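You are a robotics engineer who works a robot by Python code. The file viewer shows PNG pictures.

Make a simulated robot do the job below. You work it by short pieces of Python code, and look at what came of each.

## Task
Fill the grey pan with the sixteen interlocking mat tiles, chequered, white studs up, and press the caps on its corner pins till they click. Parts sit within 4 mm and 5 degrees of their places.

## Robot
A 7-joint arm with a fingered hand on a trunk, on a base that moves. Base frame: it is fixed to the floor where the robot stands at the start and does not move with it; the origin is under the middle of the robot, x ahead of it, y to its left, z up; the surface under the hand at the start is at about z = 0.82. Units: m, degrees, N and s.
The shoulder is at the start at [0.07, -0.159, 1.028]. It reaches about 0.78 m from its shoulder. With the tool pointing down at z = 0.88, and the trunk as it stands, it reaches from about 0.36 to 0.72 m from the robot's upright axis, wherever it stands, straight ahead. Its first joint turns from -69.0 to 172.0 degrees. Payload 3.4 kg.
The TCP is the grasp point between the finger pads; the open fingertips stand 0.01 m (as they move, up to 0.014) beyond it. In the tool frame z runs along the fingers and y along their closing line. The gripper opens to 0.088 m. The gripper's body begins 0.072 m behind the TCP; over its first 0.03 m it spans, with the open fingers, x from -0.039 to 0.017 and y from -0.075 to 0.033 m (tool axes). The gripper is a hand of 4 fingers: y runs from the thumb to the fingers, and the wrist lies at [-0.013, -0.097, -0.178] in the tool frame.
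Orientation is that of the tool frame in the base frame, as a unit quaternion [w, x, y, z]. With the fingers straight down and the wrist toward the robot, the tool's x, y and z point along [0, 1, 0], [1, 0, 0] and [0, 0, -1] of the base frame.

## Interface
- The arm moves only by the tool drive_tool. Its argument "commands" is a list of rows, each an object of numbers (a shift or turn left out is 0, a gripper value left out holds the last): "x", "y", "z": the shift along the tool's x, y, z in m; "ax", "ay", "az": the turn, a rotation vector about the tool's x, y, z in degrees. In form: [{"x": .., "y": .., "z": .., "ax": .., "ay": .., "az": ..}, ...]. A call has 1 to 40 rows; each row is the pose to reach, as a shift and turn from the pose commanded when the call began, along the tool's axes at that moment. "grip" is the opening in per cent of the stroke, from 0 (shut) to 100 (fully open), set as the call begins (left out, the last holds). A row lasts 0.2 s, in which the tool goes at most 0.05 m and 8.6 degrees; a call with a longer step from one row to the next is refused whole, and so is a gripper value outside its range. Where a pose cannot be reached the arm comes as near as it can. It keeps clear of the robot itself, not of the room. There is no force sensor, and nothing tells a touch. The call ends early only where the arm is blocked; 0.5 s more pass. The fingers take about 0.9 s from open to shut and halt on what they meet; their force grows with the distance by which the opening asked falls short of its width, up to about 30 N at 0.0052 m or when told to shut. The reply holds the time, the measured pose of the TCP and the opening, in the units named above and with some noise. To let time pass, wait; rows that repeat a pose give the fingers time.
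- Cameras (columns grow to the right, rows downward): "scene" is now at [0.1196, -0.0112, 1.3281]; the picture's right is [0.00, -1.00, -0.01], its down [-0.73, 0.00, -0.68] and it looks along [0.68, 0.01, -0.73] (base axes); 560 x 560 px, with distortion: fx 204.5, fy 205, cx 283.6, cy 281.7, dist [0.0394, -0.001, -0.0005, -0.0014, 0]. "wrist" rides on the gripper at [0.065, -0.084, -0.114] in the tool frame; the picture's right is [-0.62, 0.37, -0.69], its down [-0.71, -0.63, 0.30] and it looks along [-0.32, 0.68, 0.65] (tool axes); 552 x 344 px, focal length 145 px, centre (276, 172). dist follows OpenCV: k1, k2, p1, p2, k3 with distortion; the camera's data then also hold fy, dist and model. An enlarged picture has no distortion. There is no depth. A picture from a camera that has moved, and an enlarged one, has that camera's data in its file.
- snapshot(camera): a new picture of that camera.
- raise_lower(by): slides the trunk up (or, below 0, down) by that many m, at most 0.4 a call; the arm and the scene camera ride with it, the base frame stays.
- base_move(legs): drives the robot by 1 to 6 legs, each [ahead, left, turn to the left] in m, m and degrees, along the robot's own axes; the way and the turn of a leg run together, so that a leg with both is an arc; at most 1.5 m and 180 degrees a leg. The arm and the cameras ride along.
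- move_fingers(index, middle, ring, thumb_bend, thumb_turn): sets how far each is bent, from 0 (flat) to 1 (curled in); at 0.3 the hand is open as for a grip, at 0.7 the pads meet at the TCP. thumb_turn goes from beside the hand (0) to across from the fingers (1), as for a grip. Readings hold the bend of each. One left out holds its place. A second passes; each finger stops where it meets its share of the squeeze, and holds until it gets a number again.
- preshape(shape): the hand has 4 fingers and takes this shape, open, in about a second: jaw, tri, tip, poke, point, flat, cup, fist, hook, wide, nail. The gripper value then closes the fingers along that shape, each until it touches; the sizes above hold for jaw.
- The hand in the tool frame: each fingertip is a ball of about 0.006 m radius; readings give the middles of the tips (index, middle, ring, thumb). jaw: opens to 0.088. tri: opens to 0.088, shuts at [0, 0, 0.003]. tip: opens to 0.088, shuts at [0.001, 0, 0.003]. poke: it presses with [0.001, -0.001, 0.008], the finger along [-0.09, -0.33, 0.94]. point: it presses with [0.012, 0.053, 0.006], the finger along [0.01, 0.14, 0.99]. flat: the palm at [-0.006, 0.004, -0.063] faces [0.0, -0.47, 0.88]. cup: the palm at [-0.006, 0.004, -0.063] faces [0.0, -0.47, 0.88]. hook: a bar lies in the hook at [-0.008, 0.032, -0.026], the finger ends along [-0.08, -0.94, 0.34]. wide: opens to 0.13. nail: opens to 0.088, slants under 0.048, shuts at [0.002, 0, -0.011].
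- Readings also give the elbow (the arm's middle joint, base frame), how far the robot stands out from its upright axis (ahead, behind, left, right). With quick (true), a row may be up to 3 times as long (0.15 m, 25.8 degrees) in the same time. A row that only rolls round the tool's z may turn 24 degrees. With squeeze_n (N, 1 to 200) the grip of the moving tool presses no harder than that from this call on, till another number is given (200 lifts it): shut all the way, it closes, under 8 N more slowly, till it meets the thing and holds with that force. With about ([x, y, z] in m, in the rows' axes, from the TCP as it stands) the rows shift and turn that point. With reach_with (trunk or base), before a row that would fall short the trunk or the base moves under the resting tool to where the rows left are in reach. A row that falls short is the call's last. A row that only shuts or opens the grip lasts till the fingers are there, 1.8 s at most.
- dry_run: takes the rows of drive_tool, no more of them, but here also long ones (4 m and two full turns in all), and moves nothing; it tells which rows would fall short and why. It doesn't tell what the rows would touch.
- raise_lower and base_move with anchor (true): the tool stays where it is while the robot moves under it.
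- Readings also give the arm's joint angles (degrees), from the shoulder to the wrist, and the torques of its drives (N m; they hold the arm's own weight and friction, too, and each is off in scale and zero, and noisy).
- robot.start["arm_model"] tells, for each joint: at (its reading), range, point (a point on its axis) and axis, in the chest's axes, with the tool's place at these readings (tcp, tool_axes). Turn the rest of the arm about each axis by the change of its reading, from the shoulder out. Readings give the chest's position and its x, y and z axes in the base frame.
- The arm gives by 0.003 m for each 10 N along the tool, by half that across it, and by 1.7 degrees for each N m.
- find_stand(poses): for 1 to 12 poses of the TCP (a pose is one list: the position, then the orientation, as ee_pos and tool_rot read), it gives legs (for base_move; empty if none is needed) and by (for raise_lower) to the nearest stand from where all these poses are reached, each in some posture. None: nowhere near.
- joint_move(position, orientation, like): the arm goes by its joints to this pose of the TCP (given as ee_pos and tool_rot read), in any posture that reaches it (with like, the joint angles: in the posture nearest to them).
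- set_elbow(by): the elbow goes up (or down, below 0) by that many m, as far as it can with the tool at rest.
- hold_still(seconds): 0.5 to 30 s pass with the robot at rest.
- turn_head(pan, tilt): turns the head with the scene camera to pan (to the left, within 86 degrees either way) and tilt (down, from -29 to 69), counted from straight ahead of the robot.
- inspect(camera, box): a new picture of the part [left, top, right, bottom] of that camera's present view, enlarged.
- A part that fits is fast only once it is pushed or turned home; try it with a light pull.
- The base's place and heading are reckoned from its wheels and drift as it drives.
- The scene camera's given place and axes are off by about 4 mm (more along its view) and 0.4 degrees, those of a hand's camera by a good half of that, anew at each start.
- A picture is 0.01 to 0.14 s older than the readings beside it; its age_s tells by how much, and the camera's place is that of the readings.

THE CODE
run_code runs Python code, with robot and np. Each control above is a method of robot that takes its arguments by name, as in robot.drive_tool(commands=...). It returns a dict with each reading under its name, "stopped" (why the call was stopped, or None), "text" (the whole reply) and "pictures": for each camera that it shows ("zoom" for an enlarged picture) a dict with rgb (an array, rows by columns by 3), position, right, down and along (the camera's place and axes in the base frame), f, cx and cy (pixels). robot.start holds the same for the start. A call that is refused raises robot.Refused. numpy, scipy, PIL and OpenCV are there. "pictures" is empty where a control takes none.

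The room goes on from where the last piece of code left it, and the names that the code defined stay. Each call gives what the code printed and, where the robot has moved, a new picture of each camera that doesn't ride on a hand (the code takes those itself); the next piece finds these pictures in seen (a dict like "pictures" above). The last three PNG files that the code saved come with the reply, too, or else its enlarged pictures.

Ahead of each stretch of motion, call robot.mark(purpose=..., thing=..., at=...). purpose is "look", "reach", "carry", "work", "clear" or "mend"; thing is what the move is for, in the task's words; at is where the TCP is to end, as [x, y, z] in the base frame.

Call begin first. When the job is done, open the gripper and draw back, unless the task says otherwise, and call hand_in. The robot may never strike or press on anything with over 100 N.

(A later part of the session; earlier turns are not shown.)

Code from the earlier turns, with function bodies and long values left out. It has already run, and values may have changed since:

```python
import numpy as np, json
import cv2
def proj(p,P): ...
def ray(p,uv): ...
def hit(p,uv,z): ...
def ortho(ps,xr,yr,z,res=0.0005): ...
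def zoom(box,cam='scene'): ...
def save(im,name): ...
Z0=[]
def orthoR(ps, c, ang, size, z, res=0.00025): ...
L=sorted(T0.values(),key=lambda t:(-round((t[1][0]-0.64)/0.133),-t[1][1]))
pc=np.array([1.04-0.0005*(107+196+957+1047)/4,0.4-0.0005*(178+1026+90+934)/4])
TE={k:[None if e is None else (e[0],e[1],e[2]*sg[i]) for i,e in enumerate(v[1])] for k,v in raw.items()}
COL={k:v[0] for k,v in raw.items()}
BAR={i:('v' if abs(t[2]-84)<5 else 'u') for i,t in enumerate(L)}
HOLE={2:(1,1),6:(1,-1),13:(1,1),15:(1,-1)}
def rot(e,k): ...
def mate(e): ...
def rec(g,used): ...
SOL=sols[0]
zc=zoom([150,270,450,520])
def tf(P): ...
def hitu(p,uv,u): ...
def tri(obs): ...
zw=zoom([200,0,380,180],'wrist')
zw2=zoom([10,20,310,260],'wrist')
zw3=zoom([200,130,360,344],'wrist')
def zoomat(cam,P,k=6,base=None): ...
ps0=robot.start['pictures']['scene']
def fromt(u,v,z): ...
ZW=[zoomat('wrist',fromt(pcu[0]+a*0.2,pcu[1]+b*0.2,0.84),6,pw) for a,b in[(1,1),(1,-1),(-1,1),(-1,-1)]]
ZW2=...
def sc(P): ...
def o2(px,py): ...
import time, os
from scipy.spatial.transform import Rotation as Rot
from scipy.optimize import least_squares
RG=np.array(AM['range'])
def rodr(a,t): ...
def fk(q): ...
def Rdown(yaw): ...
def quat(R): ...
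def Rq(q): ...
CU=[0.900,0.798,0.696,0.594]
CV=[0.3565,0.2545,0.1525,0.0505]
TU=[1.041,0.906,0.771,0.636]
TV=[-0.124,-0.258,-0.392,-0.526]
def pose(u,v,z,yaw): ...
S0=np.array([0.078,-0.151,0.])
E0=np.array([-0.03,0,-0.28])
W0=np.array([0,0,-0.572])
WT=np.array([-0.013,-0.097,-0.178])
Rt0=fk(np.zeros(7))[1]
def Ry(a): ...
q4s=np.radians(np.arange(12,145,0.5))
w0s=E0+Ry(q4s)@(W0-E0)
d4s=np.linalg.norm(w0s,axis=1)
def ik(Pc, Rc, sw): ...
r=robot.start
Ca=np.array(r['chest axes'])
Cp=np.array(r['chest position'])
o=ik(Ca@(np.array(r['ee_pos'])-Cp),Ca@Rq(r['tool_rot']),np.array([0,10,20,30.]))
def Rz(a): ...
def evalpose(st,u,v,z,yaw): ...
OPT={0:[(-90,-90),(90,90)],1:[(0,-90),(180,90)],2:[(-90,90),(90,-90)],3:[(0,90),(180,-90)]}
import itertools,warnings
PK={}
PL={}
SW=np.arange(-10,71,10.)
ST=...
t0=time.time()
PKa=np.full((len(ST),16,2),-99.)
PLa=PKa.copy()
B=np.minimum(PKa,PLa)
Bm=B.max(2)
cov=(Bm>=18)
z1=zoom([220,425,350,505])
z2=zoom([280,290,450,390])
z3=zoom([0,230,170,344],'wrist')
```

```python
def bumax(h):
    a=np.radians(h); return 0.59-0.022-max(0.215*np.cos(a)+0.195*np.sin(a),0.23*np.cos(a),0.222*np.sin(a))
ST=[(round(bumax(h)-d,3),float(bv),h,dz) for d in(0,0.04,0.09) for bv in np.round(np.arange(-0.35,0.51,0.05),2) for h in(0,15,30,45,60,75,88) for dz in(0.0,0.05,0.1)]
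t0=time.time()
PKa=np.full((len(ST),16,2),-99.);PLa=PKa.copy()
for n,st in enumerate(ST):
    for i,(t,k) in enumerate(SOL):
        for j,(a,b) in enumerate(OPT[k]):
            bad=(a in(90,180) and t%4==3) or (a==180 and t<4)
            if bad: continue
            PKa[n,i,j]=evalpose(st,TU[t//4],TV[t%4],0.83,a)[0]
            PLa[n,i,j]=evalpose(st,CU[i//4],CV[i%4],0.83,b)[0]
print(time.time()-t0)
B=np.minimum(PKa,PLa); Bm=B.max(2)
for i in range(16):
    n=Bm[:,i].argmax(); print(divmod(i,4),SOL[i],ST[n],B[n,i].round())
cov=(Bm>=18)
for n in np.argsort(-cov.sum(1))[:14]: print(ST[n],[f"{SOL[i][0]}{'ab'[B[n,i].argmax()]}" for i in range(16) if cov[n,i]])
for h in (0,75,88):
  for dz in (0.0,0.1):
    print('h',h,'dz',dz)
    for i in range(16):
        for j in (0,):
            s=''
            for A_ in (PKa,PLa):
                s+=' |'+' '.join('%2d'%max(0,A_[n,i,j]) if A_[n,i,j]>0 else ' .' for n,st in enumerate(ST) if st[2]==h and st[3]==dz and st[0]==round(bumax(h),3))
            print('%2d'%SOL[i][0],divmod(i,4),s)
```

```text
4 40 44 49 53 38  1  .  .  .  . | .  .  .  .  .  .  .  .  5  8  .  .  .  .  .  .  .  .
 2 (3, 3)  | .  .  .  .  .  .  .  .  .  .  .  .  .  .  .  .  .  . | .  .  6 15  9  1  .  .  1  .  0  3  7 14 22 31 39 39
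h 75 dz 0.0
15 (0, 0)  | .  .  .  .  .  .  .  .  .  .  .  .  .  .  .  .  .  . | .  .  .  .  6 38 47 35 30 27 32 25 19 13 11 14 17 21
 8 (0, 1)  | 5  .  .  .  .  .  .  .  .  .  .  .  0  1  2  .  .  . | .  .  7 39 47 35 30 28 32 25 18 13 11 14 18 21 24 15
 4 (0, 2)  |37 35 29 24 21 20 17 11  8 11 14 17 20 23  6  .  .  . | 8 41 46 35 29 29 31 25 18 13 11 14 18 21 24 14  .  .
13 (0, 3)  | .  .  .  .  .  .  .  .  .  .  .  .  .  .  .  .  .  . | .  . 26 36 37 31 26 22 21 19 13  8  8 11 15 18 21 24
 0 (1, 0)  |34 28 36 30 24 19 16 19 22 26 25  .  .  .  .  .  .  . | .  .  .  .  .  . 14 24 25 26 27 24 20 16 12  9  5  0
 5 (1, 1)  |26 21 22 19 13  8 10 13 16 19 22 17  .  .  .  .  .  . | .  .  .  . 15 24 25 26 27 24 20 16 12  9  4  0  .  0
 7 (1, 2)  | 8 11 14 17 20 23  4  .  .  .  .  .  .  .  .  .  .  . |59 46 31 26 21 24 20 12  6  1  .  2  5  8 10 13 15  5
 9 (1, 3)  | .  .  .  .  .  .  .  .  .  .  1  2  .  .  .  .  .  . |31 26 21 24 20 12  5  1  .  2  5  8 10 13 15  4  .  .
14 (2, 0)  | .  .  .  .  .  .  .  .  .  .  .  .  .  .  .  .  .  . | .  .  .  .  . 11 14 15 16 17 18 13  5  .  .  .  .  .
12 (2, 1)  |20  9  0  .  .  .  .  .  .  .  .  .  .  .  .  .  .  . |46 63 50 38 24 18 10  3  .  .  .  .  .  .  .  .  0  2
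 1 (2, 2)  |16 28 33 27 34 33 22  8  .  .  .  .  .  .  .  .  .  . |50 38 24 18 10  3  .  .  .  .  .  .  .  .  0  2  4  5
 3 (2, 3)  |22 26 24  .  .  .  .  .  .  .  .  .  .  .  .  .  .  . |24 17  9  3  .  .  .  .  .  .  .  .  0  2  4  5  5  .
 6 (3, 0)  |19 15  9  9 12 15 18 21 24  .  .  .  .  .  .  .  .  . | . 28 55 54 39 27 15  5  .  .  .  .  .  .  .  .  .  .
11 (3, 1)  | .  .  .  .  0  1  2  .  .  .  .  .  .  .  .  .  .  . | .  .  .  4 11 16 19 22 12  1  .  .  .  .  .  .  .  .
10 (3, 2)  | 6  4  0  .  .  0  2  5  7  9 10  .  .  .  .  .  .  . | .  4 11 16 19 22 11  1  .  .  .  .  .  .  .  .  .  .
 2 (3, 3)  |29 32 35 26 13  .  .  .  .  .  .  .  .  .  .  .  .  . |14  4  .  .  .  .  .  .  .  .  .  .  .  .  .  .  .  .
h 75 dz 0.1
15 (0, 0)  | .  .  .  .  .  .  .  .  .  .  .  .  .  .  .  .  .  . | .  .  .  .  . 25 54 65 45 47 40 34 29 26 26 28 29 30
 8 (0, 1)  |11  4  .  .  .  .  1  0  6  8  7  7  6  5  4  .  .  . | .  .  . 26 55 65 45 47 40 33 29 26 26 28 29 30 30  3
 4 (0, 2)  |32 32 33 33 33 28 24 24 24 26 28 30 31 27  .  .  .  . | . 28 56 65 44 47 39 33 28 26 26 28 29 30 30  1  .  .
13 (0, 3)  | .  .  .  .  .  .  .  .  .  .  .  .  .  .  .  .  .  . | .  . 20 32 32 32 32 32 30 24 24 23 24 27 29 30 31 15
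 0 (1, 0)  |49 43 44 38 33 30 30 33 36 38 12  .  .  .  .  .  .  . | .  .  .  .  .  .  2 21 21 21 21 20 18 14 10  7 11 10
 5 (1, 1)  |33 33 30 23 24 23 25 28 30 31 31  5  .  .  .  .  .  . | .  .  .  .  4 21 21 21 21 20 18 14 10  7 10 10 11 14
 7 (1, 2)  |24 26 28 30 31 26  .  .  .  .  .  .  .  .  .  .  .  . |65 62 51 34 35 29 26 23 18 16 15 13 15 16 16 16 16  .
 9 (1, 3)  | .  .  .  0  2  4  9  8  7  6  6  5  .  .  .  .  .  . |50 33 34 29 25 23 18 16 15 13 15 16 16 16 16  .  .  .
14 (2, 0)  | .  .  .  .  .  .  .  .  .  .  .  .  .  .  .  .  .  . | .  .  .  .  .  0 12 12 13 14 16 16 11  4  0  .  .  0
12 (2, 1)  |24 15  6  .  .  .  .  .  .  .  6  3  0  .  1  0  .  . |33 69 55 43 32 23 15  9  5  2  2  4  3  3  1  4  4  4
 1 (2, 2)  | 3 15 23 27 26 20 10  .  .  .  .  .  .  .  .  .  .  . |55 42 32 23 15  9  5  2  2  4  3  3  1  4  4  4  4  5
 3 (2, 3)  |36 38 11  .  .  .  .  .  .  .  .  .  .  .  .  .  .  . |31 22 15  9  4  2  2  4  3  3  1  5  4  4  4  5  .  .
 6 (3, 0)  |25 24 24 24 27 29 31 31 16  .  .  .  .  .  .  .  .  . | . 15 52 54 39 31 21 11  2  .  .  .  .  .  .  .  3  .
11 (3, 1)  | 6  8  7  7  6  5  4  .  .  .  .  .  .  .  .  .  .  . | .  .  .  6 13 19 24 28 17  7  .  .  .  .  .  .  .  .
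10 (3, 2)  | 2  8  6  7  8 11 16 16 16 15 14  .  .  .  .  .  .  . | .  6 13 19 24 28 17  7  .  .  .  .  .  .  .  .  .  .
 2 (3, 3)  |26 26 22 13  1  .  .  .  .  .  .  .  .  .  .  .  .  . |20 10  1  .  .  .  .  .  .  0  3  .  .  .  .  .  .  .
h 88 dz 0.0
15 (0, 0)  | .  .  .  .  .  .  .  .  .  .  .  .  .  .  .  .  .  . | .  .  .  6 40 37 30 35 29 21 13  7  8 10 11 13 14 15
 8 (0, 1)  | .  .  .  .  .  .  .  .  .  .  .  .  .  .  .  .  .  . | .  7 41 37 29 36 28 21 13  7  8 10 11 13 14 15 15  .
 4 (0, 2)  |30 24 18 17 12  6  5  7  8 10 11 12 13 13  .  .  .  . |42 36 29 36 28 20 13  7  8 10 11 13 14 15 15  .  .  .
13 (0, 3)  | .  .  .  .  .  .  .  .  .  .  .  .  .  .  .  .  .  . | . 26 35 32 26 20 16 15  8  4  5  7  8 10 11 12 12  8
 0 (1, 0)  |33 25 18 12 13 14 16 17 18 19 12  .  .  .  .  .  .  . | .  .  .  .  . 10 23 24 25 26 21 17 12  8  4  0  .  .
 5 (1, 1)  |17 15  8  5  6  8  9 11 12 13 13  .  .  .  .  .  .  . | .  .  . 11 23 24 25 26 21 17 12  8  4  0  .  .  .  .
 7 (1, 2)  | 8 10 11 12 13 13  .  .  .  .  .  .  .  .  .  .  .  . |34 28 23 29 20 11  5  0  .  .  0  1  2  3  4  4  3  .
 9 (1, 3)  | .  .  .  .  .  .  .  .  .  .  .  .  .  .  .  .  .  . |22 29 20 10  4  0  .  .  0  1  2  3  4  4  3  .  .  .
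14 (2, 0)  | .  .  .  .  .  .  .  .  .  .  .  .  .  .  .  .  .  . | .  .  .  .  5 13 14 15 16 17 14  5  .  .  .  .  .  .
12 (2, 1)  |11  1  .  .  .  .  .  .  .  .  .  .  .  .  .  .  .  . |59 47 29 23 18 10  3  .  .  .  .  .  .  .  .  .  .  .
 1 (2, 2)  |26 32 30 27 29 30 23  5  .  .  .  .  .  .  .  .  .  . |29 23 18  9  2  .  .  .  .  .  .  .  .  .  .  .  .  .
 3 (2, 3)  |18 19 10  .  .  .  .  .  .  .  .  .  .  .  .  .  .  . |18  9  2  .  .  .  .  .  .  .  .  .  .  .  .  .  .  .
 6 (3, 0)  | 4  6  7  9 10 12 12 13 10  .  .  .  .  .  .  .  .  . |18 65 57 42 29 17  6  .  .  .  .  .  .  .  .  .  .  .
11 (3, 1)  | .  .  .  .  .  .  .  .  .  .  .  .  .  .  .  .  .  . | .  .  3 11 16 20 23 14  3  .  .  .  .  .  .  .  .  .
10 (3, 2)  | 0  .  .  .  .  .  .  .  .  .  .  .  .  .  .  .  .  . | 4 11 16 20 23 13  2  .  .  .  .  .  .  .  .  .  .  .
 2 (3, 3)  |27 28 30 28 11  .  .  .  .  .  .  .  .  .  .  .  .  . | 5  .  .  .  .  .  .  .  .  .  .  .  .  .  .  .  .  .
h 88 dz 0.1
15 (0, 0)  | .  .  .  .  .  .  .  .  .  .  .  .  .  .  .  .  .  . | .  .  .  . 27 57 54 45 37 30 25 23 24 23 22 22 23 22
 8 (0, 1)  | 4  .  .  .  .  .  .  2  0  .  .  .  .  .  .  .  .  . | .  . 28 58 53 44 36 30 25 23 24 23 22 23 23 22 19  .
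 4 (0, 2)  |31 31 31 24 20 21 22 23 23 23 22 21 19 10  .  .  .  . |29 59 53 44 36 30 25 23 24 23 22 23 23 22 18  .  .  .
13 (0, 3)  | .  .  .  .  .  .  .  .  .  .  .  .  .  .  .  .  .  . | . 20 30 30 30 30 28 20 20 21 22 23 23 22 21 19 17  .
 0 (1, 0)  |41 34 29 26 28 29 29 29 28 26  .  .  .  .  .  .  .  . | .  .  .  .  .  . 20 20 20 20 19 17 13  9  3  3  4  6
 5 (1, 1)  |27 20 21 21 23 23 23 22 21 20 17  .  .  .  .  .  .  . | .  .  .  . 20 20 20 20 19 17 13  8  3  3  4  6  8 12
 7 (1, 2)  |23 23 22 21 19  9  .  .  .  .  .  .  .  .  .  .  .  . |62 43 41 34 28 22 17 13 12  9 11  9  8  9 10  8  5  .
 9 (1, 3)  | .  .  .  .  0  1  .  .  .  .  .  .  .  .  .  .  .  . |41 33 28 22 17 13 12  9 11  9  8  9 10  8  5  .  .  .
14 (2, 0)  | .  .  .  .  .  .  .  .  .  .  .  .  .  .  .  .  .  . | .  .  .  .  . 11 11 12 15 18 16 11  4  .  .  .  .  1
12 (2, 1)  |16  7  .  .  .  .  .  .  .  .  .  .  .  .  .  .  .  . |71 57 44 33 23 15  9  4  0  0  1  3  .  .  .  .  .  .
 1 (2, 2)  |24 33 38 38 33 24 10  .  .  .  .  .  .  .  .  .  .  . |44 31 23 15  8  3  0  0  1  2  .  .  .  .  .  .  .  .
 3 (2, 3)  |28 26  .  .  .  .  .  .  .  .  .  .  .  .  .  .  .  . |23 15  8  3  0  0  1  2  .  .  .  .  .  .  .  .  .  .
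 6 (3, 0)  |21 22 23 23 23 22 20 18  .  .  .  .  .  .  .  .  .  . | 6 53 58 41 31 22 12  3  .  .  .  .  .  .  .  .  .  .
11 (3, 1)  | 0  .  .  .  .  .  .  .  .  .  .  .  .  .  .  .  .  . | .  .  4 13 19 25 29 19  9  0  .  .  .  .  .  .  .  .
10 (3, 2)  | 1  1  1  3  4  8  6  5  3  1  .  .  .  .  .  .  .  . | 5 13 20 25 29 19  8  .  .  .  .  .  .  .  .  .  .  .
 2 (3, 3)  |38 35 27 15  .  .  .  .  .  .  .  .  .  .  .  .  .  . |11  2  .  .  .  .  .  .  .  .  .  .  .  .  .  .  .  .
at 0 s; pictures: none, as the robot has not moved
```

```python
STa=np.array(ST); rng=np.random.default_rng(0)
pen=np.zeros((16,2)); pen[[i for i in range(16) if SOL[i][1]!=0],1]=6
Bp=(B-pen).max(2)
from scipy.optimize import linear_sum_assignment
def score(seq,ret=False):
    best=Bp[seq].max(0); m=len(seq)-1
    tr=np.array([(np.minimum(PKa[seq[k]],PLa[seq[k+1]])-pen).max(1) for k in range(m)])
    f=lambda x:-np.exp(-np.clip(x,-10,40)/7.)
    gain=np.maximum(f(tr)-f(best),0); a,b=linear_sum_assignment(-gain)
    val=best.copy(); how={}
    for k,i in zip(a,b):
        if gain[k,i]>0: val[i]=tr[k,i]; how[i]=k
    s=STa[seq]; d=np.abs(np.diff(s,axis=0)); cost=(np.hypot(d[:,0],d[:,1])+d[:,2]/100+(d[:,3]>0)*0.3).sum()
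    sc_=f(val).sum()-0.08*cost
    if ret: return val,how
    return sc_
res={}
for N in (3,4,5):
    bb=(-1e9,None)
    for rep in range(14):
        seq=list(rng.integers(len(ST),size=N)); s=score(seq)
        for it in range(7000):
            k=rng.integers(N); s2=list(seq)
            if rng.random()<0.1: k2=rng.integers(N); s2[k],s2[k2]=s2[k2],s2[k]
            else: s2[k]=rng.integers(len(ST))
            v=score(s2)
            if v>s-0.15*(1-it/7000)**2*rng.exponential(): seq,s=s2,v
            if s>bb[0]: bb=(s,list(seq))
    seq=bb[1]; val,how=score(seq,True); res[N]=seq
    print(N,round(bb[0],2),[tuple(float(x) for x in ST[n]) for n in seq])
    print('  ',[f"t{SOL[i][0]}:{('c%d'%how[i]) if i in how else Bp[seq,i].argmax()}{'ab'[((np.minimum(PKa[seq[how[i]],i],PLa[seq[how[i]+1],i]) if i in how else B[seq[Bp[seq,i].argmax()],i])-pen[i]).argmax()]}={val[i]:.0f}" for i in range(16)])
```

```text
3 -1.11 [(0.284, 0.05, 30.0, 0.1), (0.292, 0.1, 60.0, 0.1), (0.346, -0.35, 88.0, 0.1)]
   ['t15:c0a=35', 't8:1a=13', 't4:0a=42', 't13:1b=18', 't0:1a=25', 't5:1a=24', 't7:2a=24', 't9:0a=24', 't14:0b=19', 't12:2a=17', 't1:2a=24', 't3:2a=23', 't6:0a=32', 't11:0a=13', 't10:0a=19', 't2:2a=11']
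4 -0.69 [(0.346, -0.35, 88.0, 0.1), (0.27, 0.3, 15.0, 0.1), (0.278, -0.0, 45.0, 0.1), (0.292, 0.05, 60.0, 0.1)]
   ['t15:c2a=23', 't8:c1a=37', 't4:2a=45', 't13:1a=32', 't0:3a=25', 't5:3a=25', 't7:0a=24', 't9:1a=33', 't14:3b=22', 't12:1a=23', 't1:0a=24', 't3:0a=23', 't6:2a=35', 't11:2a=15', 't10:2a=21', 't2:c0a=23']
5 -0.51 [(0.346, -0.35, 88.0, 0.1), (0.188, -0.25, 45.0, 0.1), (0.292, 0.05, 60.0, 0.05), (0.31, 0.1, 15.0, 0.05), (0.27, 0.35, 15.0, 0.05)]
   ['t15:c3a=32', 't8:4a=31', 't4:3a=41', 't13:4a=33', 't0:2a=25', 't5:2a=26', 't7:0a=24', 't9:3a=28', 't14:3b=23', 't12:4a=25', 't1:0a=24', 't3:0a=23', 't6:c2a=29', 't11:c1a=23', 't10:1b=29', 't2:c0a=37']
at 0 s; pictures: none, as the robot has not moved
```

```python
from scipy.ndimage import map_coordinates, gaussian_filter1d
k_=0.1012/504
SP=dict(h=252*k_,wl=112*k_,w0=41.5*k_,w1=147.5*k_,off=72*k_,td=61*k_,sd=61*k_,Tw1=72.5*k_,Tw0=56*k_,Tn1=47*k_,Tn0=30.5*k_,Sw1=77*k_,Sw0=61*k_,Sn1=51.5*k_,Sn0=35*k_,ho=182.5*k_,hr=25*k_,ss=81.5*k_,sr=22.5*k_,th=0.0135,
        pi=0.204,po=0.2173,P=0.102,pd=0.0122,Pw1=0.0147,Pw0=0.0114,Pn1=0.0094,Pn0=0.006)
DIRS=[np.array(d,float) for d in [(1,0),(0,-1),(-1,0),(0,1)]]   # N,E,S,W in (u,v)
def outline(t,sp):
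    pts=[];h=sp['h']
    for s in range(4):
        n=DIRS[s]; tg=DIRS[(s+1)%4]; pts.append(n*h-tg*h); e=TE[t][s]
        if e:
            o=e[2]*sp['off']; d=sp['td'] if e[0]=='T' else -sp['sd']; a0=sp[e[0]+e[1]+'0']; a1=sp[e[0]+e[1]+'1']
            pts+=[n*h+tg*(o-a0),n*(h+d)+tg*(o-a1),n*(h+d)+tg*(o+a1),n*h+tg*(o+a0)]
    return np.array(pts)   # clockwise seen from above
def circ(c,r,n=12,cw=False):
    a=np.arange(n)*2*np.pi/n*(-1 if cw else 1); return np.array(c)+r*np.stack([np.cos(a),np.sin(a)],1)
def windows(t,sp):
    out=[]
    for a,b in ((sp['w0'],sp['w1']),(-sp['w1'],-sp['w0'])):
        l=sp['wl']
        out.append(np.array([(-l,a),(l,a),(l,b),(-l,b)]) if BAR[t]=='u' else np.array([(a,-l),(b,-l),(b,l),(a,l)]))
    return out  # ccw
def loops(t,sp):
    if t=='pan':
        o=sp['po']; L_=[np.array([(o,o),(o,-o),(-o,-o),(-o,o)])]; pts=[];h=sp['pi']; P=sp['P']
        tabs={0:(-0.5*P+sp['off'],'n'),1:(0.5*P,'n'),2:(0.5*P-sp['off'],'w'),3:(-0.5*P,'w')}
        for s in range(4):
            n=DIRS[s]; tg=DIRS[(s+1)%4]; pts.append(n*h-tg*h); o,w=tabs[s]; a0=sp['P'+w+'0']; a1=sp['P'+w+'1']; d=-sp['pd']
            pts+=[n*h+tg*(o-a0),n*(h+d)+tg*(o-a1),n*(h+d)+tg*(o+a1),n*h+tg*(o+a0)]
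        return L_+[np.array(pts)[::-1]]
    return [outline(t,sp)]+windows(t,sp)
_SC={}
def samples(t,sp,step=0.003):
    # points on top edges (z=0), tangents, and the normal that points out of the material
    Ls=loops(t,sp); A=np.concatenate(Ls); Bq=np.concatenate([np.roll(l,-1,0) for l in Ls])
    key=(t,step)
    if key not in _SC:
        idx=[];fr=[]
        for i,(a,b) in enumerate(zip(A,Bq)):
            ln=np.linalg.norm(b-a); n=max(2,int((ln-0.004)/step)+1)
            idx+=[i]*n; fr+=list(np.linspace(0.0025/ln,1-0.0025/ln,n))
        _SC[key]=(np.array(idx),np.array(fr))
    idx,fr=_SC[key]; d=(Bq-A); d/=np.linalg.norm(d,axis=1)[:,None]
    P=A[idx]+(Bq-A)[idx]*fr[:,None]; T=d[idx]; N=np.stack([-T[:,1],T[:,0]],1)
    if t!='pan':
        ex=[]
        for j in(-1,0,1): ex.append((np.array([j*sp['ss'],0]) if BAR[t]=='u' else np.array([0,j*sp['ss']]),sp['sr']))
        if t in HOLE: ex.append((np.array(HOLE[t])*sp['ho'],sp['hr']))
        for c,r in ex:
            n=circ((0,0),1,10); P=np.vstack([P,c+r*n]); N=np.vstack([N,-n]); T=np.vstack([T,np.stack([-n[:,1],n[:,0]],1)])
    z=np.zeros((len(P),1)); return np.hstack([P,z]),np.hstack([T,z]),np.hstack([N,z])
def Tm(R=np.eye(3),p=(0,0,0)):
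    M=np.eye(4); M[:3,:3]=R; M[:3,3]=p; return M
def Tx(x): return Tm(Rot.from_rotvec(x[3:6]).as_matrix(),x[:3])
def ap(M,P): return P@M[:3,:3].T+M[:3,3]
inv=np.linalg.inv
def camT(p):
    R=np.stack([p['right'],p['down'],p['along']],1); U,_,V=np.linalg.svd(R); return Tm(U@V,p['position'])
def pj(p,Pc): return np.stack([p['f']*Pc[...,0]/Pc[...,2]+p['cx'],p['f']*Pc[...,1]/Pc[...,2]+p['cy']],-1)
def cls(c):
    r,g,b=c[...,0],c[...,1],c[...,2]
    red=(r>1.6*g)&(r>1.4*b)&(r>35); blue=(b>1.9*r)&(b>1.3*g)&(b>45)
    grey=(np.max(c,-1)<1.45*np.min(c,-1)+3)
    return {'r':red,'b':blue,'g':grey}
def measure(p,M,t,sp,rng_px,step=0.003,mask=None,ming=4):
    # M: object -> camera.  returns sample idx, found image point, image normal
    P,T,N=samples(t,sp,step); Pc=ap(M,P); h,w=p['rgb'].shape[:2]
    ok=Pc[:,2]>0.02; Pc[~ok,2]=1; uv=pj(p,Pc)
    ok&=(uv[:,0]>rng_px+6)&(uv[:,0]<w-rng_px-7)&(uv[:,1]>rng_px+6)&(uv[:,1]<h-rng_px-7)
    if mask is not None and ok.any(): ok[ok]&=~mask(p,Pc[ok],uv[ok])
    I=np.nonzero(ok)[0]
    if len(I)==0: return I,np.zeros((0,2)),np.zeros((0,2))
    uv=uv[I]; tt=pj(p,ap(M,P[I]+1e-4*T[I]))-uv; tl=np.linalg.norm(tt,axis=1); tt/=tl[:,None]; nn=np.stack([-tt[:,1],tt[:,0]],1)
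    nn*=np.sign(((pj(p,ap(M,P[I]+1e-4*N[I]))-uv)*nn).sum(1))[:,None]
    s=np.arange(-rng_px-4,rng_px+4.01,0.25); a=np.array([-1.,0,1.])
    G=uv[:,None,None,:]+nn[:,None,None,:]*s[None,:,None,None]+tt[:,None,None,:]*a[None,None,:,None]
    if 'f32' not in p: p['f32']=p['rgb'].astype(np.float32)
    pr=cv2.remap(p['f32'],G[...,0].reshape(len(I),-1).astype(np.float32),G[...,1].reshape(len(I),-1).astype(np.float32),cv2.INTER_CUBIC).reshape(len(I),len(s),3,3).mean(2)
    g=np.linalg.norm(gaussian_filter1d(pr,2.4,axis=1,order=1),axis=2)*4
    lm=np.zeros_like(g,bool); lm[:,1:-1]=(g[:,1:-1]>=g[:,:-2])&(g[:,1:-1]>g[:,2:]); lm&=(np.abs(s)<=rng_px)[None]&(g>ming*(0.5 if t=='pan' else 1))
    inner=np.roll(pr,12,axis=1); lm&=cls(inner)['g' if t=='pan' else COL[t]]
    scv=np.where(lm,np.sqrt(g)*np.exp(-0.5*(s/(0.7*rng_px))**2)[None],0); j=scv.argmax(1); good=scv.max(1)>0; ar=np.arange(len(I)); j=np.clip(j,1,len(s)-2)
    den=g[ar,j-1]-2*g[ar,j]+g[ar,j+1]; ds=0.5*(g[ar,j-1]-g[ar,j+1])/np.where(np.abs(den)<1e-9,-1,den)
    q=uv+nn*(s[j]+0.25*ds)[:,None]
    return I[good],q[good],nn[good]
def resid(p,M,P,q,nn): return ((pj(p,ap(M,P))-q)*nn).sum(1)
def draw(p,M,t,sp=None,im=None,col=(0,255,0),sc=1):
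    sp=sp or SP
    if im is None: im=cv2.resize(p['rgb'],None,fx=sc,fy=sc,interpolation=cv2.INTER_CUBIC)
    P=samples(t,sp,0.002)[0]; Pc=ap(M,P); uv=(pj(p,Pc[Pc[:,2]>0.02])+0.5)*sc-0.5
    for x,y in uv:
        if 0<=x<im.shape[1]-1 and 0<=y<im.shape[0]-1: im[int(round(y)),int(round(x))]=col
    return im
# start: fit in the scene zooms.  World = pan frame (origin: middle of rim top)
C0=camT(Z0[0]); cam0=C0[:3,3]
def rescale(c,z): return cam0+(np.array([c[0],c[1],0.84])-cam0)*(cam0[2]-z)/(cam0[2]-0.84)
BW=Tm(Rz(-6),rescale(pc,0.83))   # world -> base
TP={t:inv(BW)@Tm(Rz(-6),rescale(L[t][0],0.8365)) for t in range(16)}
CW=inv(C0)@BW
keys=[k for k in SP if k not in('h','th','pi','P')]
def T2(x,z): return Tm(Rz(np.degrees(x[2])),(x[0],x[1],z))
tz=0.0065; tx=np.array([[TP[t][0,3],TP[t][1,3],0] for t in range(16)])
for rp in (5,2.5,2):
    obs=[]
    for p in Z0:
        for t in list(range(16))+['pan']:
            M=CW if t=='pan' else CW@T2(tx[t],tz); I,q,nn=measure(p,M,t,SP,rp)
            if len(I)>5: obs.append((p,t,I,q,nn))
    def f(x):
        cw=CW@Tx(x[:6]); sp=dict(SP); sp.update({k:SP[k]+x[55+i] for i,k in enumerate(keys)}); S={t:samples(t,sp)[0] for t in list(range(16))+['pan']}
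        return np.concatenate([resid(p,cw if t=='pan' else cw@T2(tx[t]+x[7+3*t:10+3*t],tz+x[6]),S[t][I],q,nn) for p,t,I,q,nn in obs])
    r=least_squares(f,np.zeros(55+len(keys)),loss='soft_l1',f_scale=0.3,x_scale=1e-3,max_nfev=12); x=r.x
    CW=CW@Tx(x[:6]); tz+=x[6]; tx=tx+x[7:55].reshape(16,3); SP.update({k:SP[k]+x[55+i] for i,k in enumerate(keys)})
    print(rp,len(r.fun),np.median(np.abs(r.fun)),tz)
print({k:round(v*1000,2) for k,v in SP.items()})
print(np.round(tx*[1000,1000,57.3],2))
print(np.round(C0@CW,4))
```

```text
5 9471 0.11457901651063152 0.008382731751544272
2.5 9640 0.11014924954847086 0.008007723538062969
2 9675 0.10943724244898677 0.007845993821999584
{'h': 50.6, 'wl': np.float64(22.46), 'w0': np.float64(8.12), 'w1': np.float64(29.6), 'off': np.float64(14.26), 'td': np.float64(12.25), 'sd': np.float64(12.21), 'Tw1': np.float64(14.9), 'Tw0': np.float64(10.68), 'Tn1': np.float64(9.71), 'Tn0': np.float64(5.6), 'Sw1': np.float64(15.78), 'Sw0': np.float64(11.69), 'Sn1': np.float64(10.65), 'Sn0': np.float64(6.55), 'ho': np.float64(36.7), 'hr': np.float64(5.06), 'ss': np.float64(16.31), 'sr': np.float64(4.22), 'th': 13.5, 'pi': 204.0, 'po': np.float64(217.35), 'P': 102.0, 'pd': np.float64(12.24), 'Pw1': np.float64(14.48), 'Pw0': np.float64(10.54), 'Pn1': np.float64(9.72), 'Pn0': np.float64(5.63)}
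[[ 2.8805e+02 -3.2742e+02  7.0000e-02]
 [ 2.8847e+02 -4.6105e+02 -0.0000e+00]
 [ 2.8808e+02 -5.9443e+02  4.0000e-02]
 [ 2.8825e+02 -7.2793e+02  1.0000e-02]
 [ 1.5484e+02 -3.2748e+02  1.0000e-02]
 [ 1.5491e+02 -4.6104e+02  2.0000e-02]
 [ 1.5477e+02 -5.9445e+02  3.0000e-02]
 [ 1.5474e+02 -7.2789e+02  6.0000e-02]
 [ 2.1290e+01 -3.2748e+02  3.0000e-02]
 [ 2.1430e+01 -4.6104e+02  1.0000e-02]
 [ 2.1640e+01 -5.9469e+02  0.0000e+00]
 [ 2.1490e+01 -7.2810e+02  1.0000e-02]
 [-1.1216e+02 -3.2750e+02 -0.0000e+00]
 [-1.1186e+02 -4.6114e+02  1.0000e-02]
 [-1.1185e+02 -5.9474e+02  2.0000e-02]
 [-1.1215e+02 -7.2801e+02  4.0000e-02]]
[[ 0.9944  0.1059 -0.004   0.7645]
 [-0.1059  0.9944  0.0015  0.125 ]
 [ 0.0041 -0.0011  1.      0.8299]
 [ 0.      0.      0.      1.    ]]
at 0 s; pictures: none, as the robot has not moved
```

```python
P_=0.102
SP.update(wl=.22*P_,w0=.08*P_,w1=.29*P_,off=.14*P_,td=.12*P_,sd=.12*P_,ho=.36*P_,hr=.05*P_,ss=.16*P_,pd=.12*P_,Tw1=.01485,Tw0=.0107,Tn1=.00975,Tn0=.0056,Sw1=.01578,Sw0=.01168,Sn1=.01068,Sn0=.00658,Pw1=.01485,Pw0=.0107,Pn1=.00975,Pn0=.0056)
BW0=C0@CW; CW0=CW.copy()
ZS0=[zoomat('scene',fromt(1.0,0.42,1.07),6,ps0)]
def show(r):
    print({k:r[k] for k in ('stopped','t','ee_pos','tool_rot','grip_width','joint angles','elbow','robot x, y, heading','chest position') if k in r})
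robot.mark(purpose='reach',thing='blue corner tile',at=[float(x) for x in ap(BW0,np.array([tx[6][0],tx[6][1],0.0]))])
r=robot.raise_lower(by=0.09); show(r); print(r['chest axes'])
ps1=robot.snapshot(camera='scene')['pictures']['scene']
print({k:v for k,v in ps1.items() if k!='rgb'})
Z1=[zoomat('scene',ap(BW0,np.array([u,v,0])),6,ps1) for u in(-0.12,0.2) for v in (0.15,0,-0.15,-0.33,-0.5,-0.7)]
ZS1=[zoomat('scene',fromt(1.0,0.42,1.07),6,ps1)]
save(np.hstack([ZS0[0]['rgb'],ZS1[0]['rgb']]),'a.png')
```

```text
{'stopped': None, 't': 1.6, 'ee_pos': [0.5452, -0.0268, 1.1924], 'tool_rot': [-0.002, 0.707, 0.708, 0.002], 'grip_width': 0.0874, 'joint angles': [160.9, -1.8, 22.6, 78.4, -23.3, -50.2, 29.7], 'elbow': [0.188, -0.1379, 1.3713], 'robot x, y, heading': [-0.0003, -0.0004, 0.0], 'chest position': [-0.0087, -0.01, 1.1189]}
[[1.0, -0.0001, 0.0079], [0.0, 1.0, 0.0085], [-0.0079, -0.0085, 0.9999]]
{'position': array([ 0.1188, -0.0119,  1.4178]), 'right': array([ 0.0023, -1.    , -0.0085]), 'down': array([-0.7331,  0.0041, -0.6801]), 'along': array([ 0.6801,  0.0078, -0.7331]), 'f': 204.5, 'cx': 283.6, 'cy': 281.7, 'fy': 205.0, 'dist': array([ 0.0394, -0.001 , -0.0005, -0.0014,  0.    ]), 'model': 'radial', 'age_s': 0.046}
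at 2 s; pictures: scene, a.png
```

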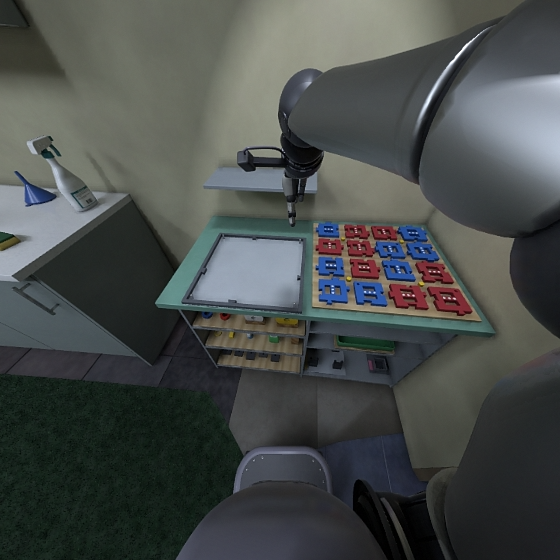

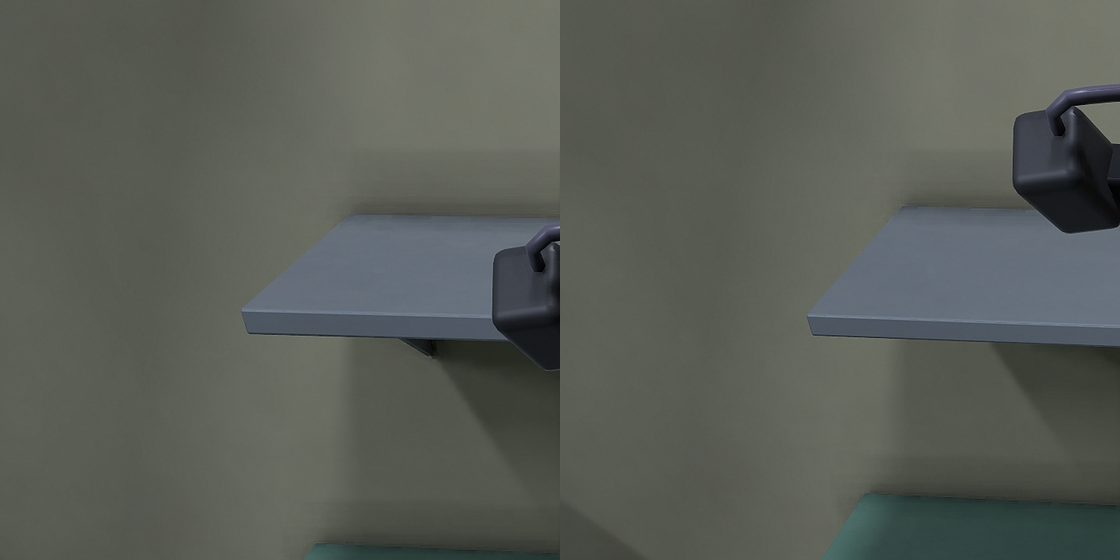

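```python
def fitcam(pics,CWs,objs,rps=(6,2.5,2),mask=None,step=0.004):
    # all pics share one camera pose; objs: {name: pose in world}
    for rp in rps:
        obs=[]
        for p in pics:
            for t,M in objs.items():
                I,q,nn=measure(p,CWs@M,t,SP,rp,step,mask)
                if len(I)>2: obs.append((p,ap(M,samples(t,SP,step)[0][I]),q,nn))
        f=lambda x:np.concatenate([resid(p,Tx(x)@CWs,P,q,nn) for p,P,q,nn in obs])
        r=least_squares(f,np.zeros(6),loss='cauchy',f_scale=max(0.3,rp/6),x_scale=1e-3,max_nfev=25); CWs=Tx(r.x)@CWs
    return CWs,(len(r.fun),round(float(np.median(np.abs(r.fun))),2),round(float((np.abs(r.fun)<0.6).mean()),2))
OBJ={t:T2(tx[t],tz) for t in range(16)}; OBJ['pan']=np.eye(4)
C1=camT(Z1[0])
CWa,qa=fitcam(Z0,CW0,OBJ); CWb,qb=fitcam(Z1,inv(C1)@BW0,OBJ); print(qa,qb)
d=inv(CWb)[:3,3]-inv(CWa)[:3,3]; print(d,np.linalg.norm(d),np.linalg.norm(C1[:3,3]-C0[:3,3]))
print(np.round(C0@CWa,4),np.round(C1@CWb,4))
for a,b in [((242,310),(807-560,316)),((248,333),(812-560,335)),((355,214),(905-560,207)),((316,544),(866-560,493))]:
    X,e=tri([(ZS0[0],np.array(a)),(ZS1[0],np.array(b))]); print(tf(X),np.round(ap(inv(BW0),X),3),e)
zs=zoomat('scene',fromt(1.0,-0.03,1.07),6,ps1); save(zs['rgb'],'a.png')
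w1=robot.snapshot(camera='wrist')['pictures']['wrist']; print({k:v for k,v in w1.items() if k!='rgb'})
```

```text
(7847, 0.11, 0.96) (11492, 0.11, 0.98)
[-0.0007201  -0.00082604  0.09162349] 0.0916300405995141 0.08970629855255416
[[ 0.9944  0.1059 -0.004   0.7646]
 [-0.1059  0.9944  0.0015  0.125 ]
 [ 0.0041 -0.0011  1.      0.8299]
 [ 0.      0.      0.      1.    ]] [[ 9.944e-01  1.060e-01 -4.100e-03  7.650e-01]
 [-1.060e-01  9.944e-01  1.400e-03  1.249e-01]
 [ 4.200e-03 -9.000e-04  1.000e+00  8.280e-01]
 [ 0.000e+00  0.000e+00  0.000e+00  1.000e+00]]
[0.929 0.416 1.072] [0.183 0.211 0.241] [array([-0.2, -0. ]), array([0.2, 0. ])]
[0.932 0.417 1.058] [0.185 0.213 0.228] [array([-0.2, -0. ]), array([0.1, 0. ])]
[1.125 0.411 1.075] [0.378 0.207 0.243] [array([-0.9,  0. ]), array([ 0.8, -0. ])]
[1.144 0.518 0.817] [ 0.396  0.315 -0.014] [array([ 0.6, -0.2]), array([-0.6,  0.2])]
{'position': array([0.4613, 0.0376, 1.3061]), 'right': array([ 0.3676, -0.6211,  0.6922]), 'down': array([-0.6278, -0.7149, -0.308 ]), 'along': array([ 0.6861, -0.3213, -0.6526]), 'f': 145.3, 'cx': 276.0, 'cy': 172.0, 'age_s': 0.024}
at 2 s; pictures: a.png
```

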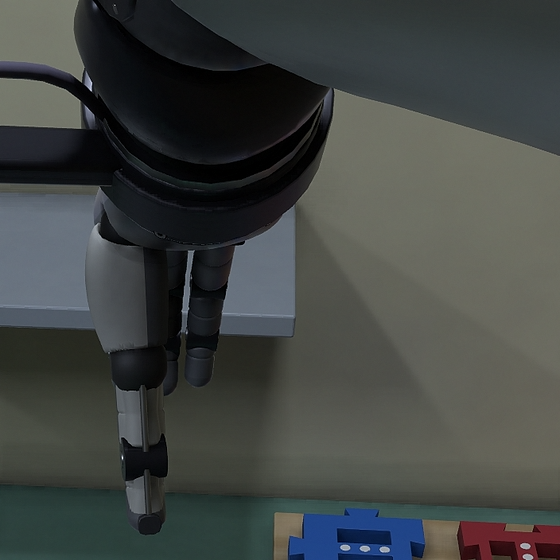

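```python
for i in range(4):
    r=robot.snapshot(camera='wrist'); w=r['pictures']['wrist']; print([k for k in r.keys()] if i==0 else '',w['position'],w['along'],w['age_s'])
    r=robot.snapshot(camera='scene'); w=r['pictures']['scene']; print(w['position'],w['along'],w['age_s'])
ZW1=[zoomat('wrist',ap(BW0,np.array([u,v,0])),3,w1) for u,v in [(0.15,0.15),(-0.15,0.15),(0.1,-0.2),(-0.15,-0.2),(-0.1,-0.55),(-0.2,0.0)]]
Cw1=camT(ZW1[0]); CWw1,q=fitcam(ZW1,inv(Cw1)@BW0,OBJ,(8,4,2,2)); print(q); print(np.round(Cw1@CWw1,4))
ZW0=ZW+ZW2[:2]+[zw,zw2,zw3]; Cw0=camT(zw)
CWw0,q=fitcam(ZW0,inv(Cw0)@BW0,OBJ,(10,5,2,2)); print(q); print(np.round(Cw0@CWw0,4))
d=inv(CWw1)[:3,3]-inv(CWw0)[:3,3]; print(d,np.linalg.norm(d),Cw1[:3,3]-Cw0[:3,3])
print('baseline',np.linalg.norm(inv(CWw1)[:3,3]-inv(CWb)[:3,3]),np.linalg.norm(Cw1[:3,3]-C1[:3,3]))
im=ZW1[3]['rgb'].copy()
for t,M in OBJ.items(): draw(ZW1[3],CWw1@M,t,im=im)
save(im,'a.png')
```

```text
['stopped', 'text', 'taken', 'pictures'] [0.4613 0.0376 1.3061] [ 0.6861 -0.3213 -0.6526] 0.024
[ 0.1188 -0.0119  1.4178] [ 0.6801  0.0078 -0.7331] 0.046
 [0.4613 0.0376 1.3061] [ 0.6861 -0.3213 -0.6526] 0.024
[ 0.1188 -0.0119  1.4178] [ 0.6801  0.0078 -0.7331] 0.046
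 [0.4613 0.0376 1.3061] [ 0.6861 -0.3213 -0.6526] 0.024
[ 0.1188 -0.0119  1.4178] [ 0.6801  0.0078 -0.7331] 0.046
 [0.4613 0.0376 1.3061] [ 0.6861 -0.3213 -0.6526] 0.024
[ 0.1188 -0.0119  1.4178] [ 0.6801  0.0078 -0.7331] 0.046
(4658, 0.23, 0.82)
[[ 0.9947  0.1023 -0.0031  0.7658]
 [-0.1023  0.9947 -0.0032  0.125 ]
 [ 0.0027  0.0035  1.      0.8287]
 [ 0.      0.      0.      1.    ]]
(6140, 0.35, 0.71)
[[ 0.9949  0.1013 -0.002   0.7638]
 [-0.1013  0.9948 -0.0027  0.1245]
 [ 0.0017  0.0029  1.      0.8311]
 [ 0.      0.      0.      1.    ]]
[-0.00089761 -0.00028053  0.09083888] 0.09084374369482488 [0.0003 0.0002 0.0881]
baseline 0.3627481487954556 0.3636390930579384
at 2 s; pictures: a.png
```

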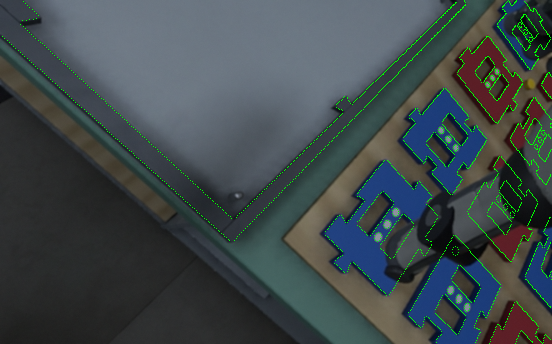

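```python
def collect(pics,CWs,objs,rp=2,step=0.004,mask=None):
    obs=[]
    for p in pics:
        for t,M in objs.items():
            I,q,nn=measure(p,CWs@M,t,SP,rp,step,mask)
            if len(I)>2: obs.append((p,ap(M,samples(t,SP,step)[0][I]),q,nn))
    return obs
def fitintr(pics,CWs):
    obs=collect(pics,CWs,OBJ,2.5)
    def f(x):
        out=[]
        for p,P,q,nn in obs:
            Pc=ap(Tx(x[:6])@CWs,P); u=Pc[:,:2]/Pc[:,2:]; u=u*(1+x[8]+x[9]*(u**2).sum(1)[:,None])*[1,1+x[10]]
            out.append(((u*p['f']+[p['cx'],p['cy']]+x[6:8]*1000-q)*nn).sum(1))
        return np.concatenate(out)
    r=least_squares(f,np.zeros(11),loss='cauchy',f_scale=0.3,x_scale=1e-3); print(np.round(r.x*1000,2),np.median(np.abs(f(np.zeros(11)))),np.median(np.abs(r.fun)))
fitintr(Z1+[zoomat('scene',ap(BW0,np.array([0,v,0])),2,ps1) for v in(0,-0.5)],CWb)
G6=[zoomat('wrist',ap(BW0,np.array([u,v,0])),6,w1) for u,v in [(0.2,0.2),(-0.2,0.2),(0.2,-0.2),(-0.2,-0.2),(-0.1,-0.55),(-0.1,-0.33),(0.05,-0.33),(-0.2,0.0),(0,0.2),(-0.1,-0.7)]]
fitintr(ZW1+G6+[w1],CWw1)
for S_ in (ZW1,G6,[w1]):
    c,q=fitcam(S_,CWw1,OBJ,(3,2,2)); print(q,np.round(inv(c)[:3,3],4))
print([(p['f'],p['cx'],p['cy']) for p in G6])
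```

```text
[ 0.15  1.51 -1.17  1.61  0.11 -0.01 -0.36 -0.36 -1.52 -0.07 -1.77] 0.15181479975579976 0.11472750351150277
[ 0.52  0.28 -0.56 -0.06  0.8  -0.19 -0.76 -0.4  -0.27 -0.42  0.46] 0.388857003301347 0.24283828390644557
(4646, 0.23, 0.82) [-0.2926 -0.1164  0.4786]
(3785, 0.19, 0.84) [-0.2924 -0.1161  0.4783]
(2631, 0.4, 0.65) [-0.2908 -0.1185  0.48  ]
[(870.9, 725.5, 725.8), (871.9, 1656.0, 614.5), (871.9, 364.8, 249.7), (871.9, 810.0, -177.5), (871.9, 271.8, -419.3), (871.9, 493.2, -185.3), (871.9, 361.2, -4.1), (871.9, 1176.0, 162.7), (870.9, 1041.9, 688.0), (870.9, 144.2, -553.2)]
at 2 s; pictures: 094_zoom.png, 095_zoom.png, 096_zoom.png
```

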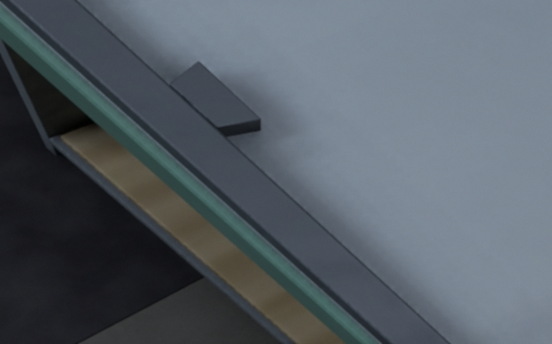

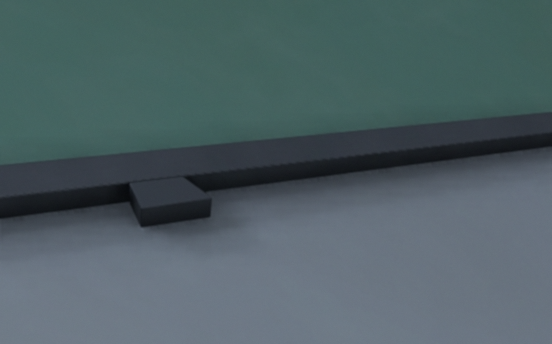

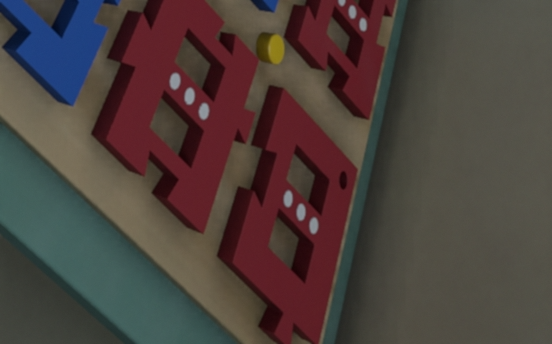

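```python
def prep(p):
    if not p.get('prep'): p['cx']-=0.5; p['cy']-=0.5; p['prep']=True
    return p
for p in Z0+Z1+ZW1+G6+ZW0: prep(p)
_za=zoomat
def zoomat(cam,P,k=6,base=None): return prep(_za(cam,P,k,base))
def snap(cam): return robot.snapshot(camera=cam)['pictures'][cam]
def leg(dx,dy,dth):
    th=np.radians(dth)
    if abs(th)<1e-6: return [float(dx),float(dy),0.]
    V=np.array([[np.sin(th),-(1-np.cos(th))],[1-np.cos(th),np.sin(th)]])/th
    a=np.linalg.solve(V,[dx,dy]); return [float(a[0]),float(a[1]),float(dth)]
D=fromt(0.275,0.05,0); lg=leg(D[0],D[1],24); print(lg)
r=robot.base_move(legs=[lg]); show(r)
r=robot.preshape(shape='tri'); print(r['text'])
w=snap('wrist'); save(w['rgb'],'w.png')
```

```text
[0.2790268367784459, -0.037701875293049664, 24.0]
{'stopped': None, 't': 4.3, 'ee_pos': [0.7893, 0.2239, 1.1937], 'tool_rot': [-0.002, 0.541, 0.841, 0.002], 'grip_width': 0.0874, 'joint angles': [162.0, -1.8, 22.7, 79.9, -23.3, -49.6, 30.2], 'elbow': [0.5035, -0.0285, 1.3774], 'robot x, y, heading': [0.2758, 0.0253, 24.4], 'chest position': [0.2828, 0.0104, 1.1208]}
t: 5.2
ee_pos: [0.7893, 0.2243, 1.1936]
tool_rot: [-0.002, 0.541, 0.841, 0.002]
grip_width: 0.0865
shape: tri
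bend: [0.31, 0.3, 0.92, 0.3, 0.97]
fingertips: [[0.0069, 0.0491, 0.0022], [-0.0069, 0.0502, 0.0021], [-0.0211, -0.0067, -0.0438], [0.0007, -0.0503, 0.0014]]
joint angles: [162.0, -1.8, 22.7, 79.9, -23.3, -49.6, 30.2]
joint torques: [10.23, 3.35, 1.52, -4.61, -0.06, 0.33, -0.06]
elbow: [0.5035, -0.0284, 1.3759]
trunk travel left (down, up): [-0.739, 0.101]
robot x, y, heading: [0.2759, 0.0253, 24.4]
stands out: [0.61, 0.259, 0.249, 0.227]
chest position: [0.2827, 0.0108, 1.1208]
chest axes: [[0.9106, 0.4133, 0.003], [-0.4133, 0.9106, 0.0093], [0.0011, -0.0098, 1.0]]
head pan, tilt: [0.1, 47.6]
at 5 s; pictures: scene, w.png
```

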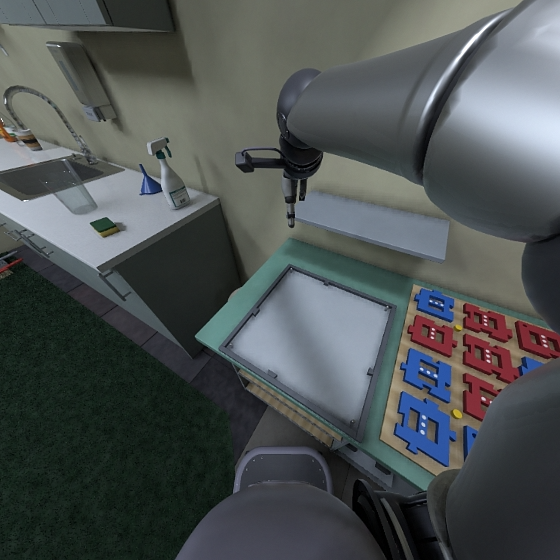

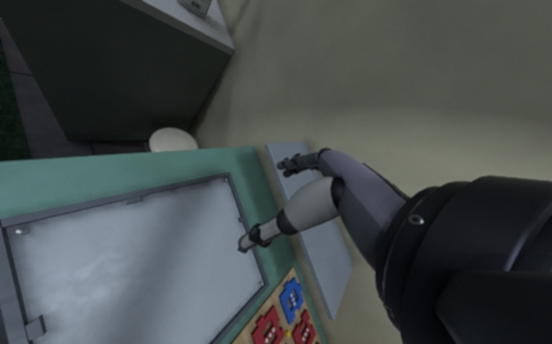

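```python
def cover(cam,base,Pb,k,minpts=3,maxn=14):
    # zoom boxes of factor k that cover base-frame points
    uv,z=proj(base,Pb); h,w=base['rgb'].shape[:2]; ok=(z>0.02)&(uv[:,0]>1)&(uv[:,0]<w-1)&(uv[:,1]>1)&(uv[:,1]<h-1); uv=uv[ok]
    bw,bh=w/k,h/k; out=[]
    while len(uv)>=minpts and len(out)<maxn:
        cs=uv[::max(1,len(uv)//150)]; cs=np.concatenate([cs+np.array(o)*[bw,bh]*0.35 for o in((0,0),(1,1),(1,-1),(-1,1),(-1,-1))])
        cs=np.clip(cs,[bw/2,bh/2],[w-bw/2,h-bh/2]); ins=(np.abs(uv[None]-cs[:,None])<np.array([bw,bh])*0.45).all(2)
        j=ins.sum(1).argmax()
        if ins[j].sum()<minpts: break
        c=cs[j]; out.append(prep(robot.inspect(camera=cam,box=[float(v) for v in(max(0,c[0]-bw/2),max(0,c[1]-bh/2),min(w,c[0]+bw/2),min(h,c[1]+bh/2))])['pictures']['zoom'])); uv=uv[~ins[j]]
    return out
def wpts(objs,step=0.012): return np.concatenate([ap(M,samples(t,SP,step)[0]) for t,M in objs.items()])
def coarse(pics,CWs,objs,span=0.024):
    # brute force shift in the table plane on edge strength
    best=(-1,None); Pw=wpts(objs,0.012); gs=[]
    for p in pics:
        g=cv2.GaussianBlur(p['rgb'].astype(np.float32),(0,0),1.5); gs.append(np.sqrt(np.sqrt((cv2.Sobel(g,-1,1,0)**2+cv2.Sobel(g,-1,0,1)**2).sum(2))))
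    c=inv(CWs)[:3,3]*[1,1,0]
    for a in np.radians([-1.5,-1,-.5,0,.5,1,1.5]):
      for du in np.arange(-span,span+1e-6,0.003):
        for dv in np.arange(-span,span+1e-6,0.003):
            M=CWs@Tm(p=c)@T2([du,dv,a],0)@Tm(p=-c); Pc=ap(M,Pw[::2]); Pc=Pc[Pc[:,2]>0.05]; s=0;n=0
            for p,g in zip(pics,gs):
                uv=np.round(pj(p,Pc)).astype(int); ok=(uv[:,0]>=0)&(uv[:,0]<g.shape[1])&(uv[:,1]>=0)&(uv[:,1]<g.shape[0]); s+=g[uv[ok,1],uv[ok,0]].sum(); n+=ok.sum()
            if s/max(n,1)>best[0]: best=(s/max(n,1),M)
    return best[1]
def locate(BWg,objs,cam='scene'):
    b=snap(cam); Pb=ap(BWg,wpts(objs)); lo=cover(cam,b,Pb,1.6,30,3); C=camT(lo[0])
    CWs=coarse(lo,inv(C)@BWg,objs); CWs,q0=fitcam(lo,CWs,objs,(4,2,1.5),step=0.008)
    hi=cover(cam,b,ap(C@CWs,wpts(objs)),4,20,10); CWs,q=fitcam(hi,CWs,objs,(4,2,2))
    return C@CWs,CWs,hi,(q0,q)
BWs,CW2,Z2,q=locate(BW0,OBJ); print(q,len(Z2)); print(np.round(BWs,4))
BWw,CWw2,ZW2_,q=locate(BWs,OBJ,'wrist'); print(q,len(ZW2_)); print(np.round(BWw,4))
CWb,_=fitcam(Z1,CWb,OBJ,(2,2)); CWa,_=fitcam(Z0,CWa,OBJ,(2,2)); CWw1,_=fitcam(G6,CWw1,OBJ,(2,2))
print('scene moved',np.linalg.norm(inv(CW2)[:3,3]-inv(CWb)[:3,3]),np.linalg.norm(camT(Z2[0])[:3,3]-C1[:3,3]))
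ps2=snap('scene')
zz=[zoomat('scene',ap(BWs,np.array(P)),6,ps2) for P in [(0.2,0.21,0.23),(0.2,-0.24,0.23)]]
save(np.hstack([z['rgb'] for z in zz]),'a.png')
zb2=prep(zoom([225,400,385,520])); save(np.clip(zb2['rgb']*1.8,0,255).astype(np.uint8),'b.png')
```

```text
((1371, 0.1, 0.95), (4751, 0.13, 0.95)) 6
[[ 9.944e-01  1.056e-01 -3.900e-03  7.587e-01]
 [-1.056e-01  9.944e-01 -4.000e-04  1.243e-01]
 [ 3.900e-03  9.000e-04  1.000e+00  8.274e-01]
 [ 0.000e+00  0.000e+00  0.000e+00  1.000e+00]]
((487, 0.36, 0.68), (997, 0.22, 0.86)) 3
[[ 9.949e-01  1.008e-01 -1.000e-03  7.602e-01]
 [-1.008e-01  9.949e-01 -4.300e-03  1.226e-01]
 [ 6.000e-04  4.400e-03  1.000e+00  8.283e-01]
 [ 0.000e+00  0.000e+00  0.000e+00  1.000e+00]]
scene moved 0.2985779430136645 0.2922057665413193
at 5 s; pictures: a.png, b.png
```

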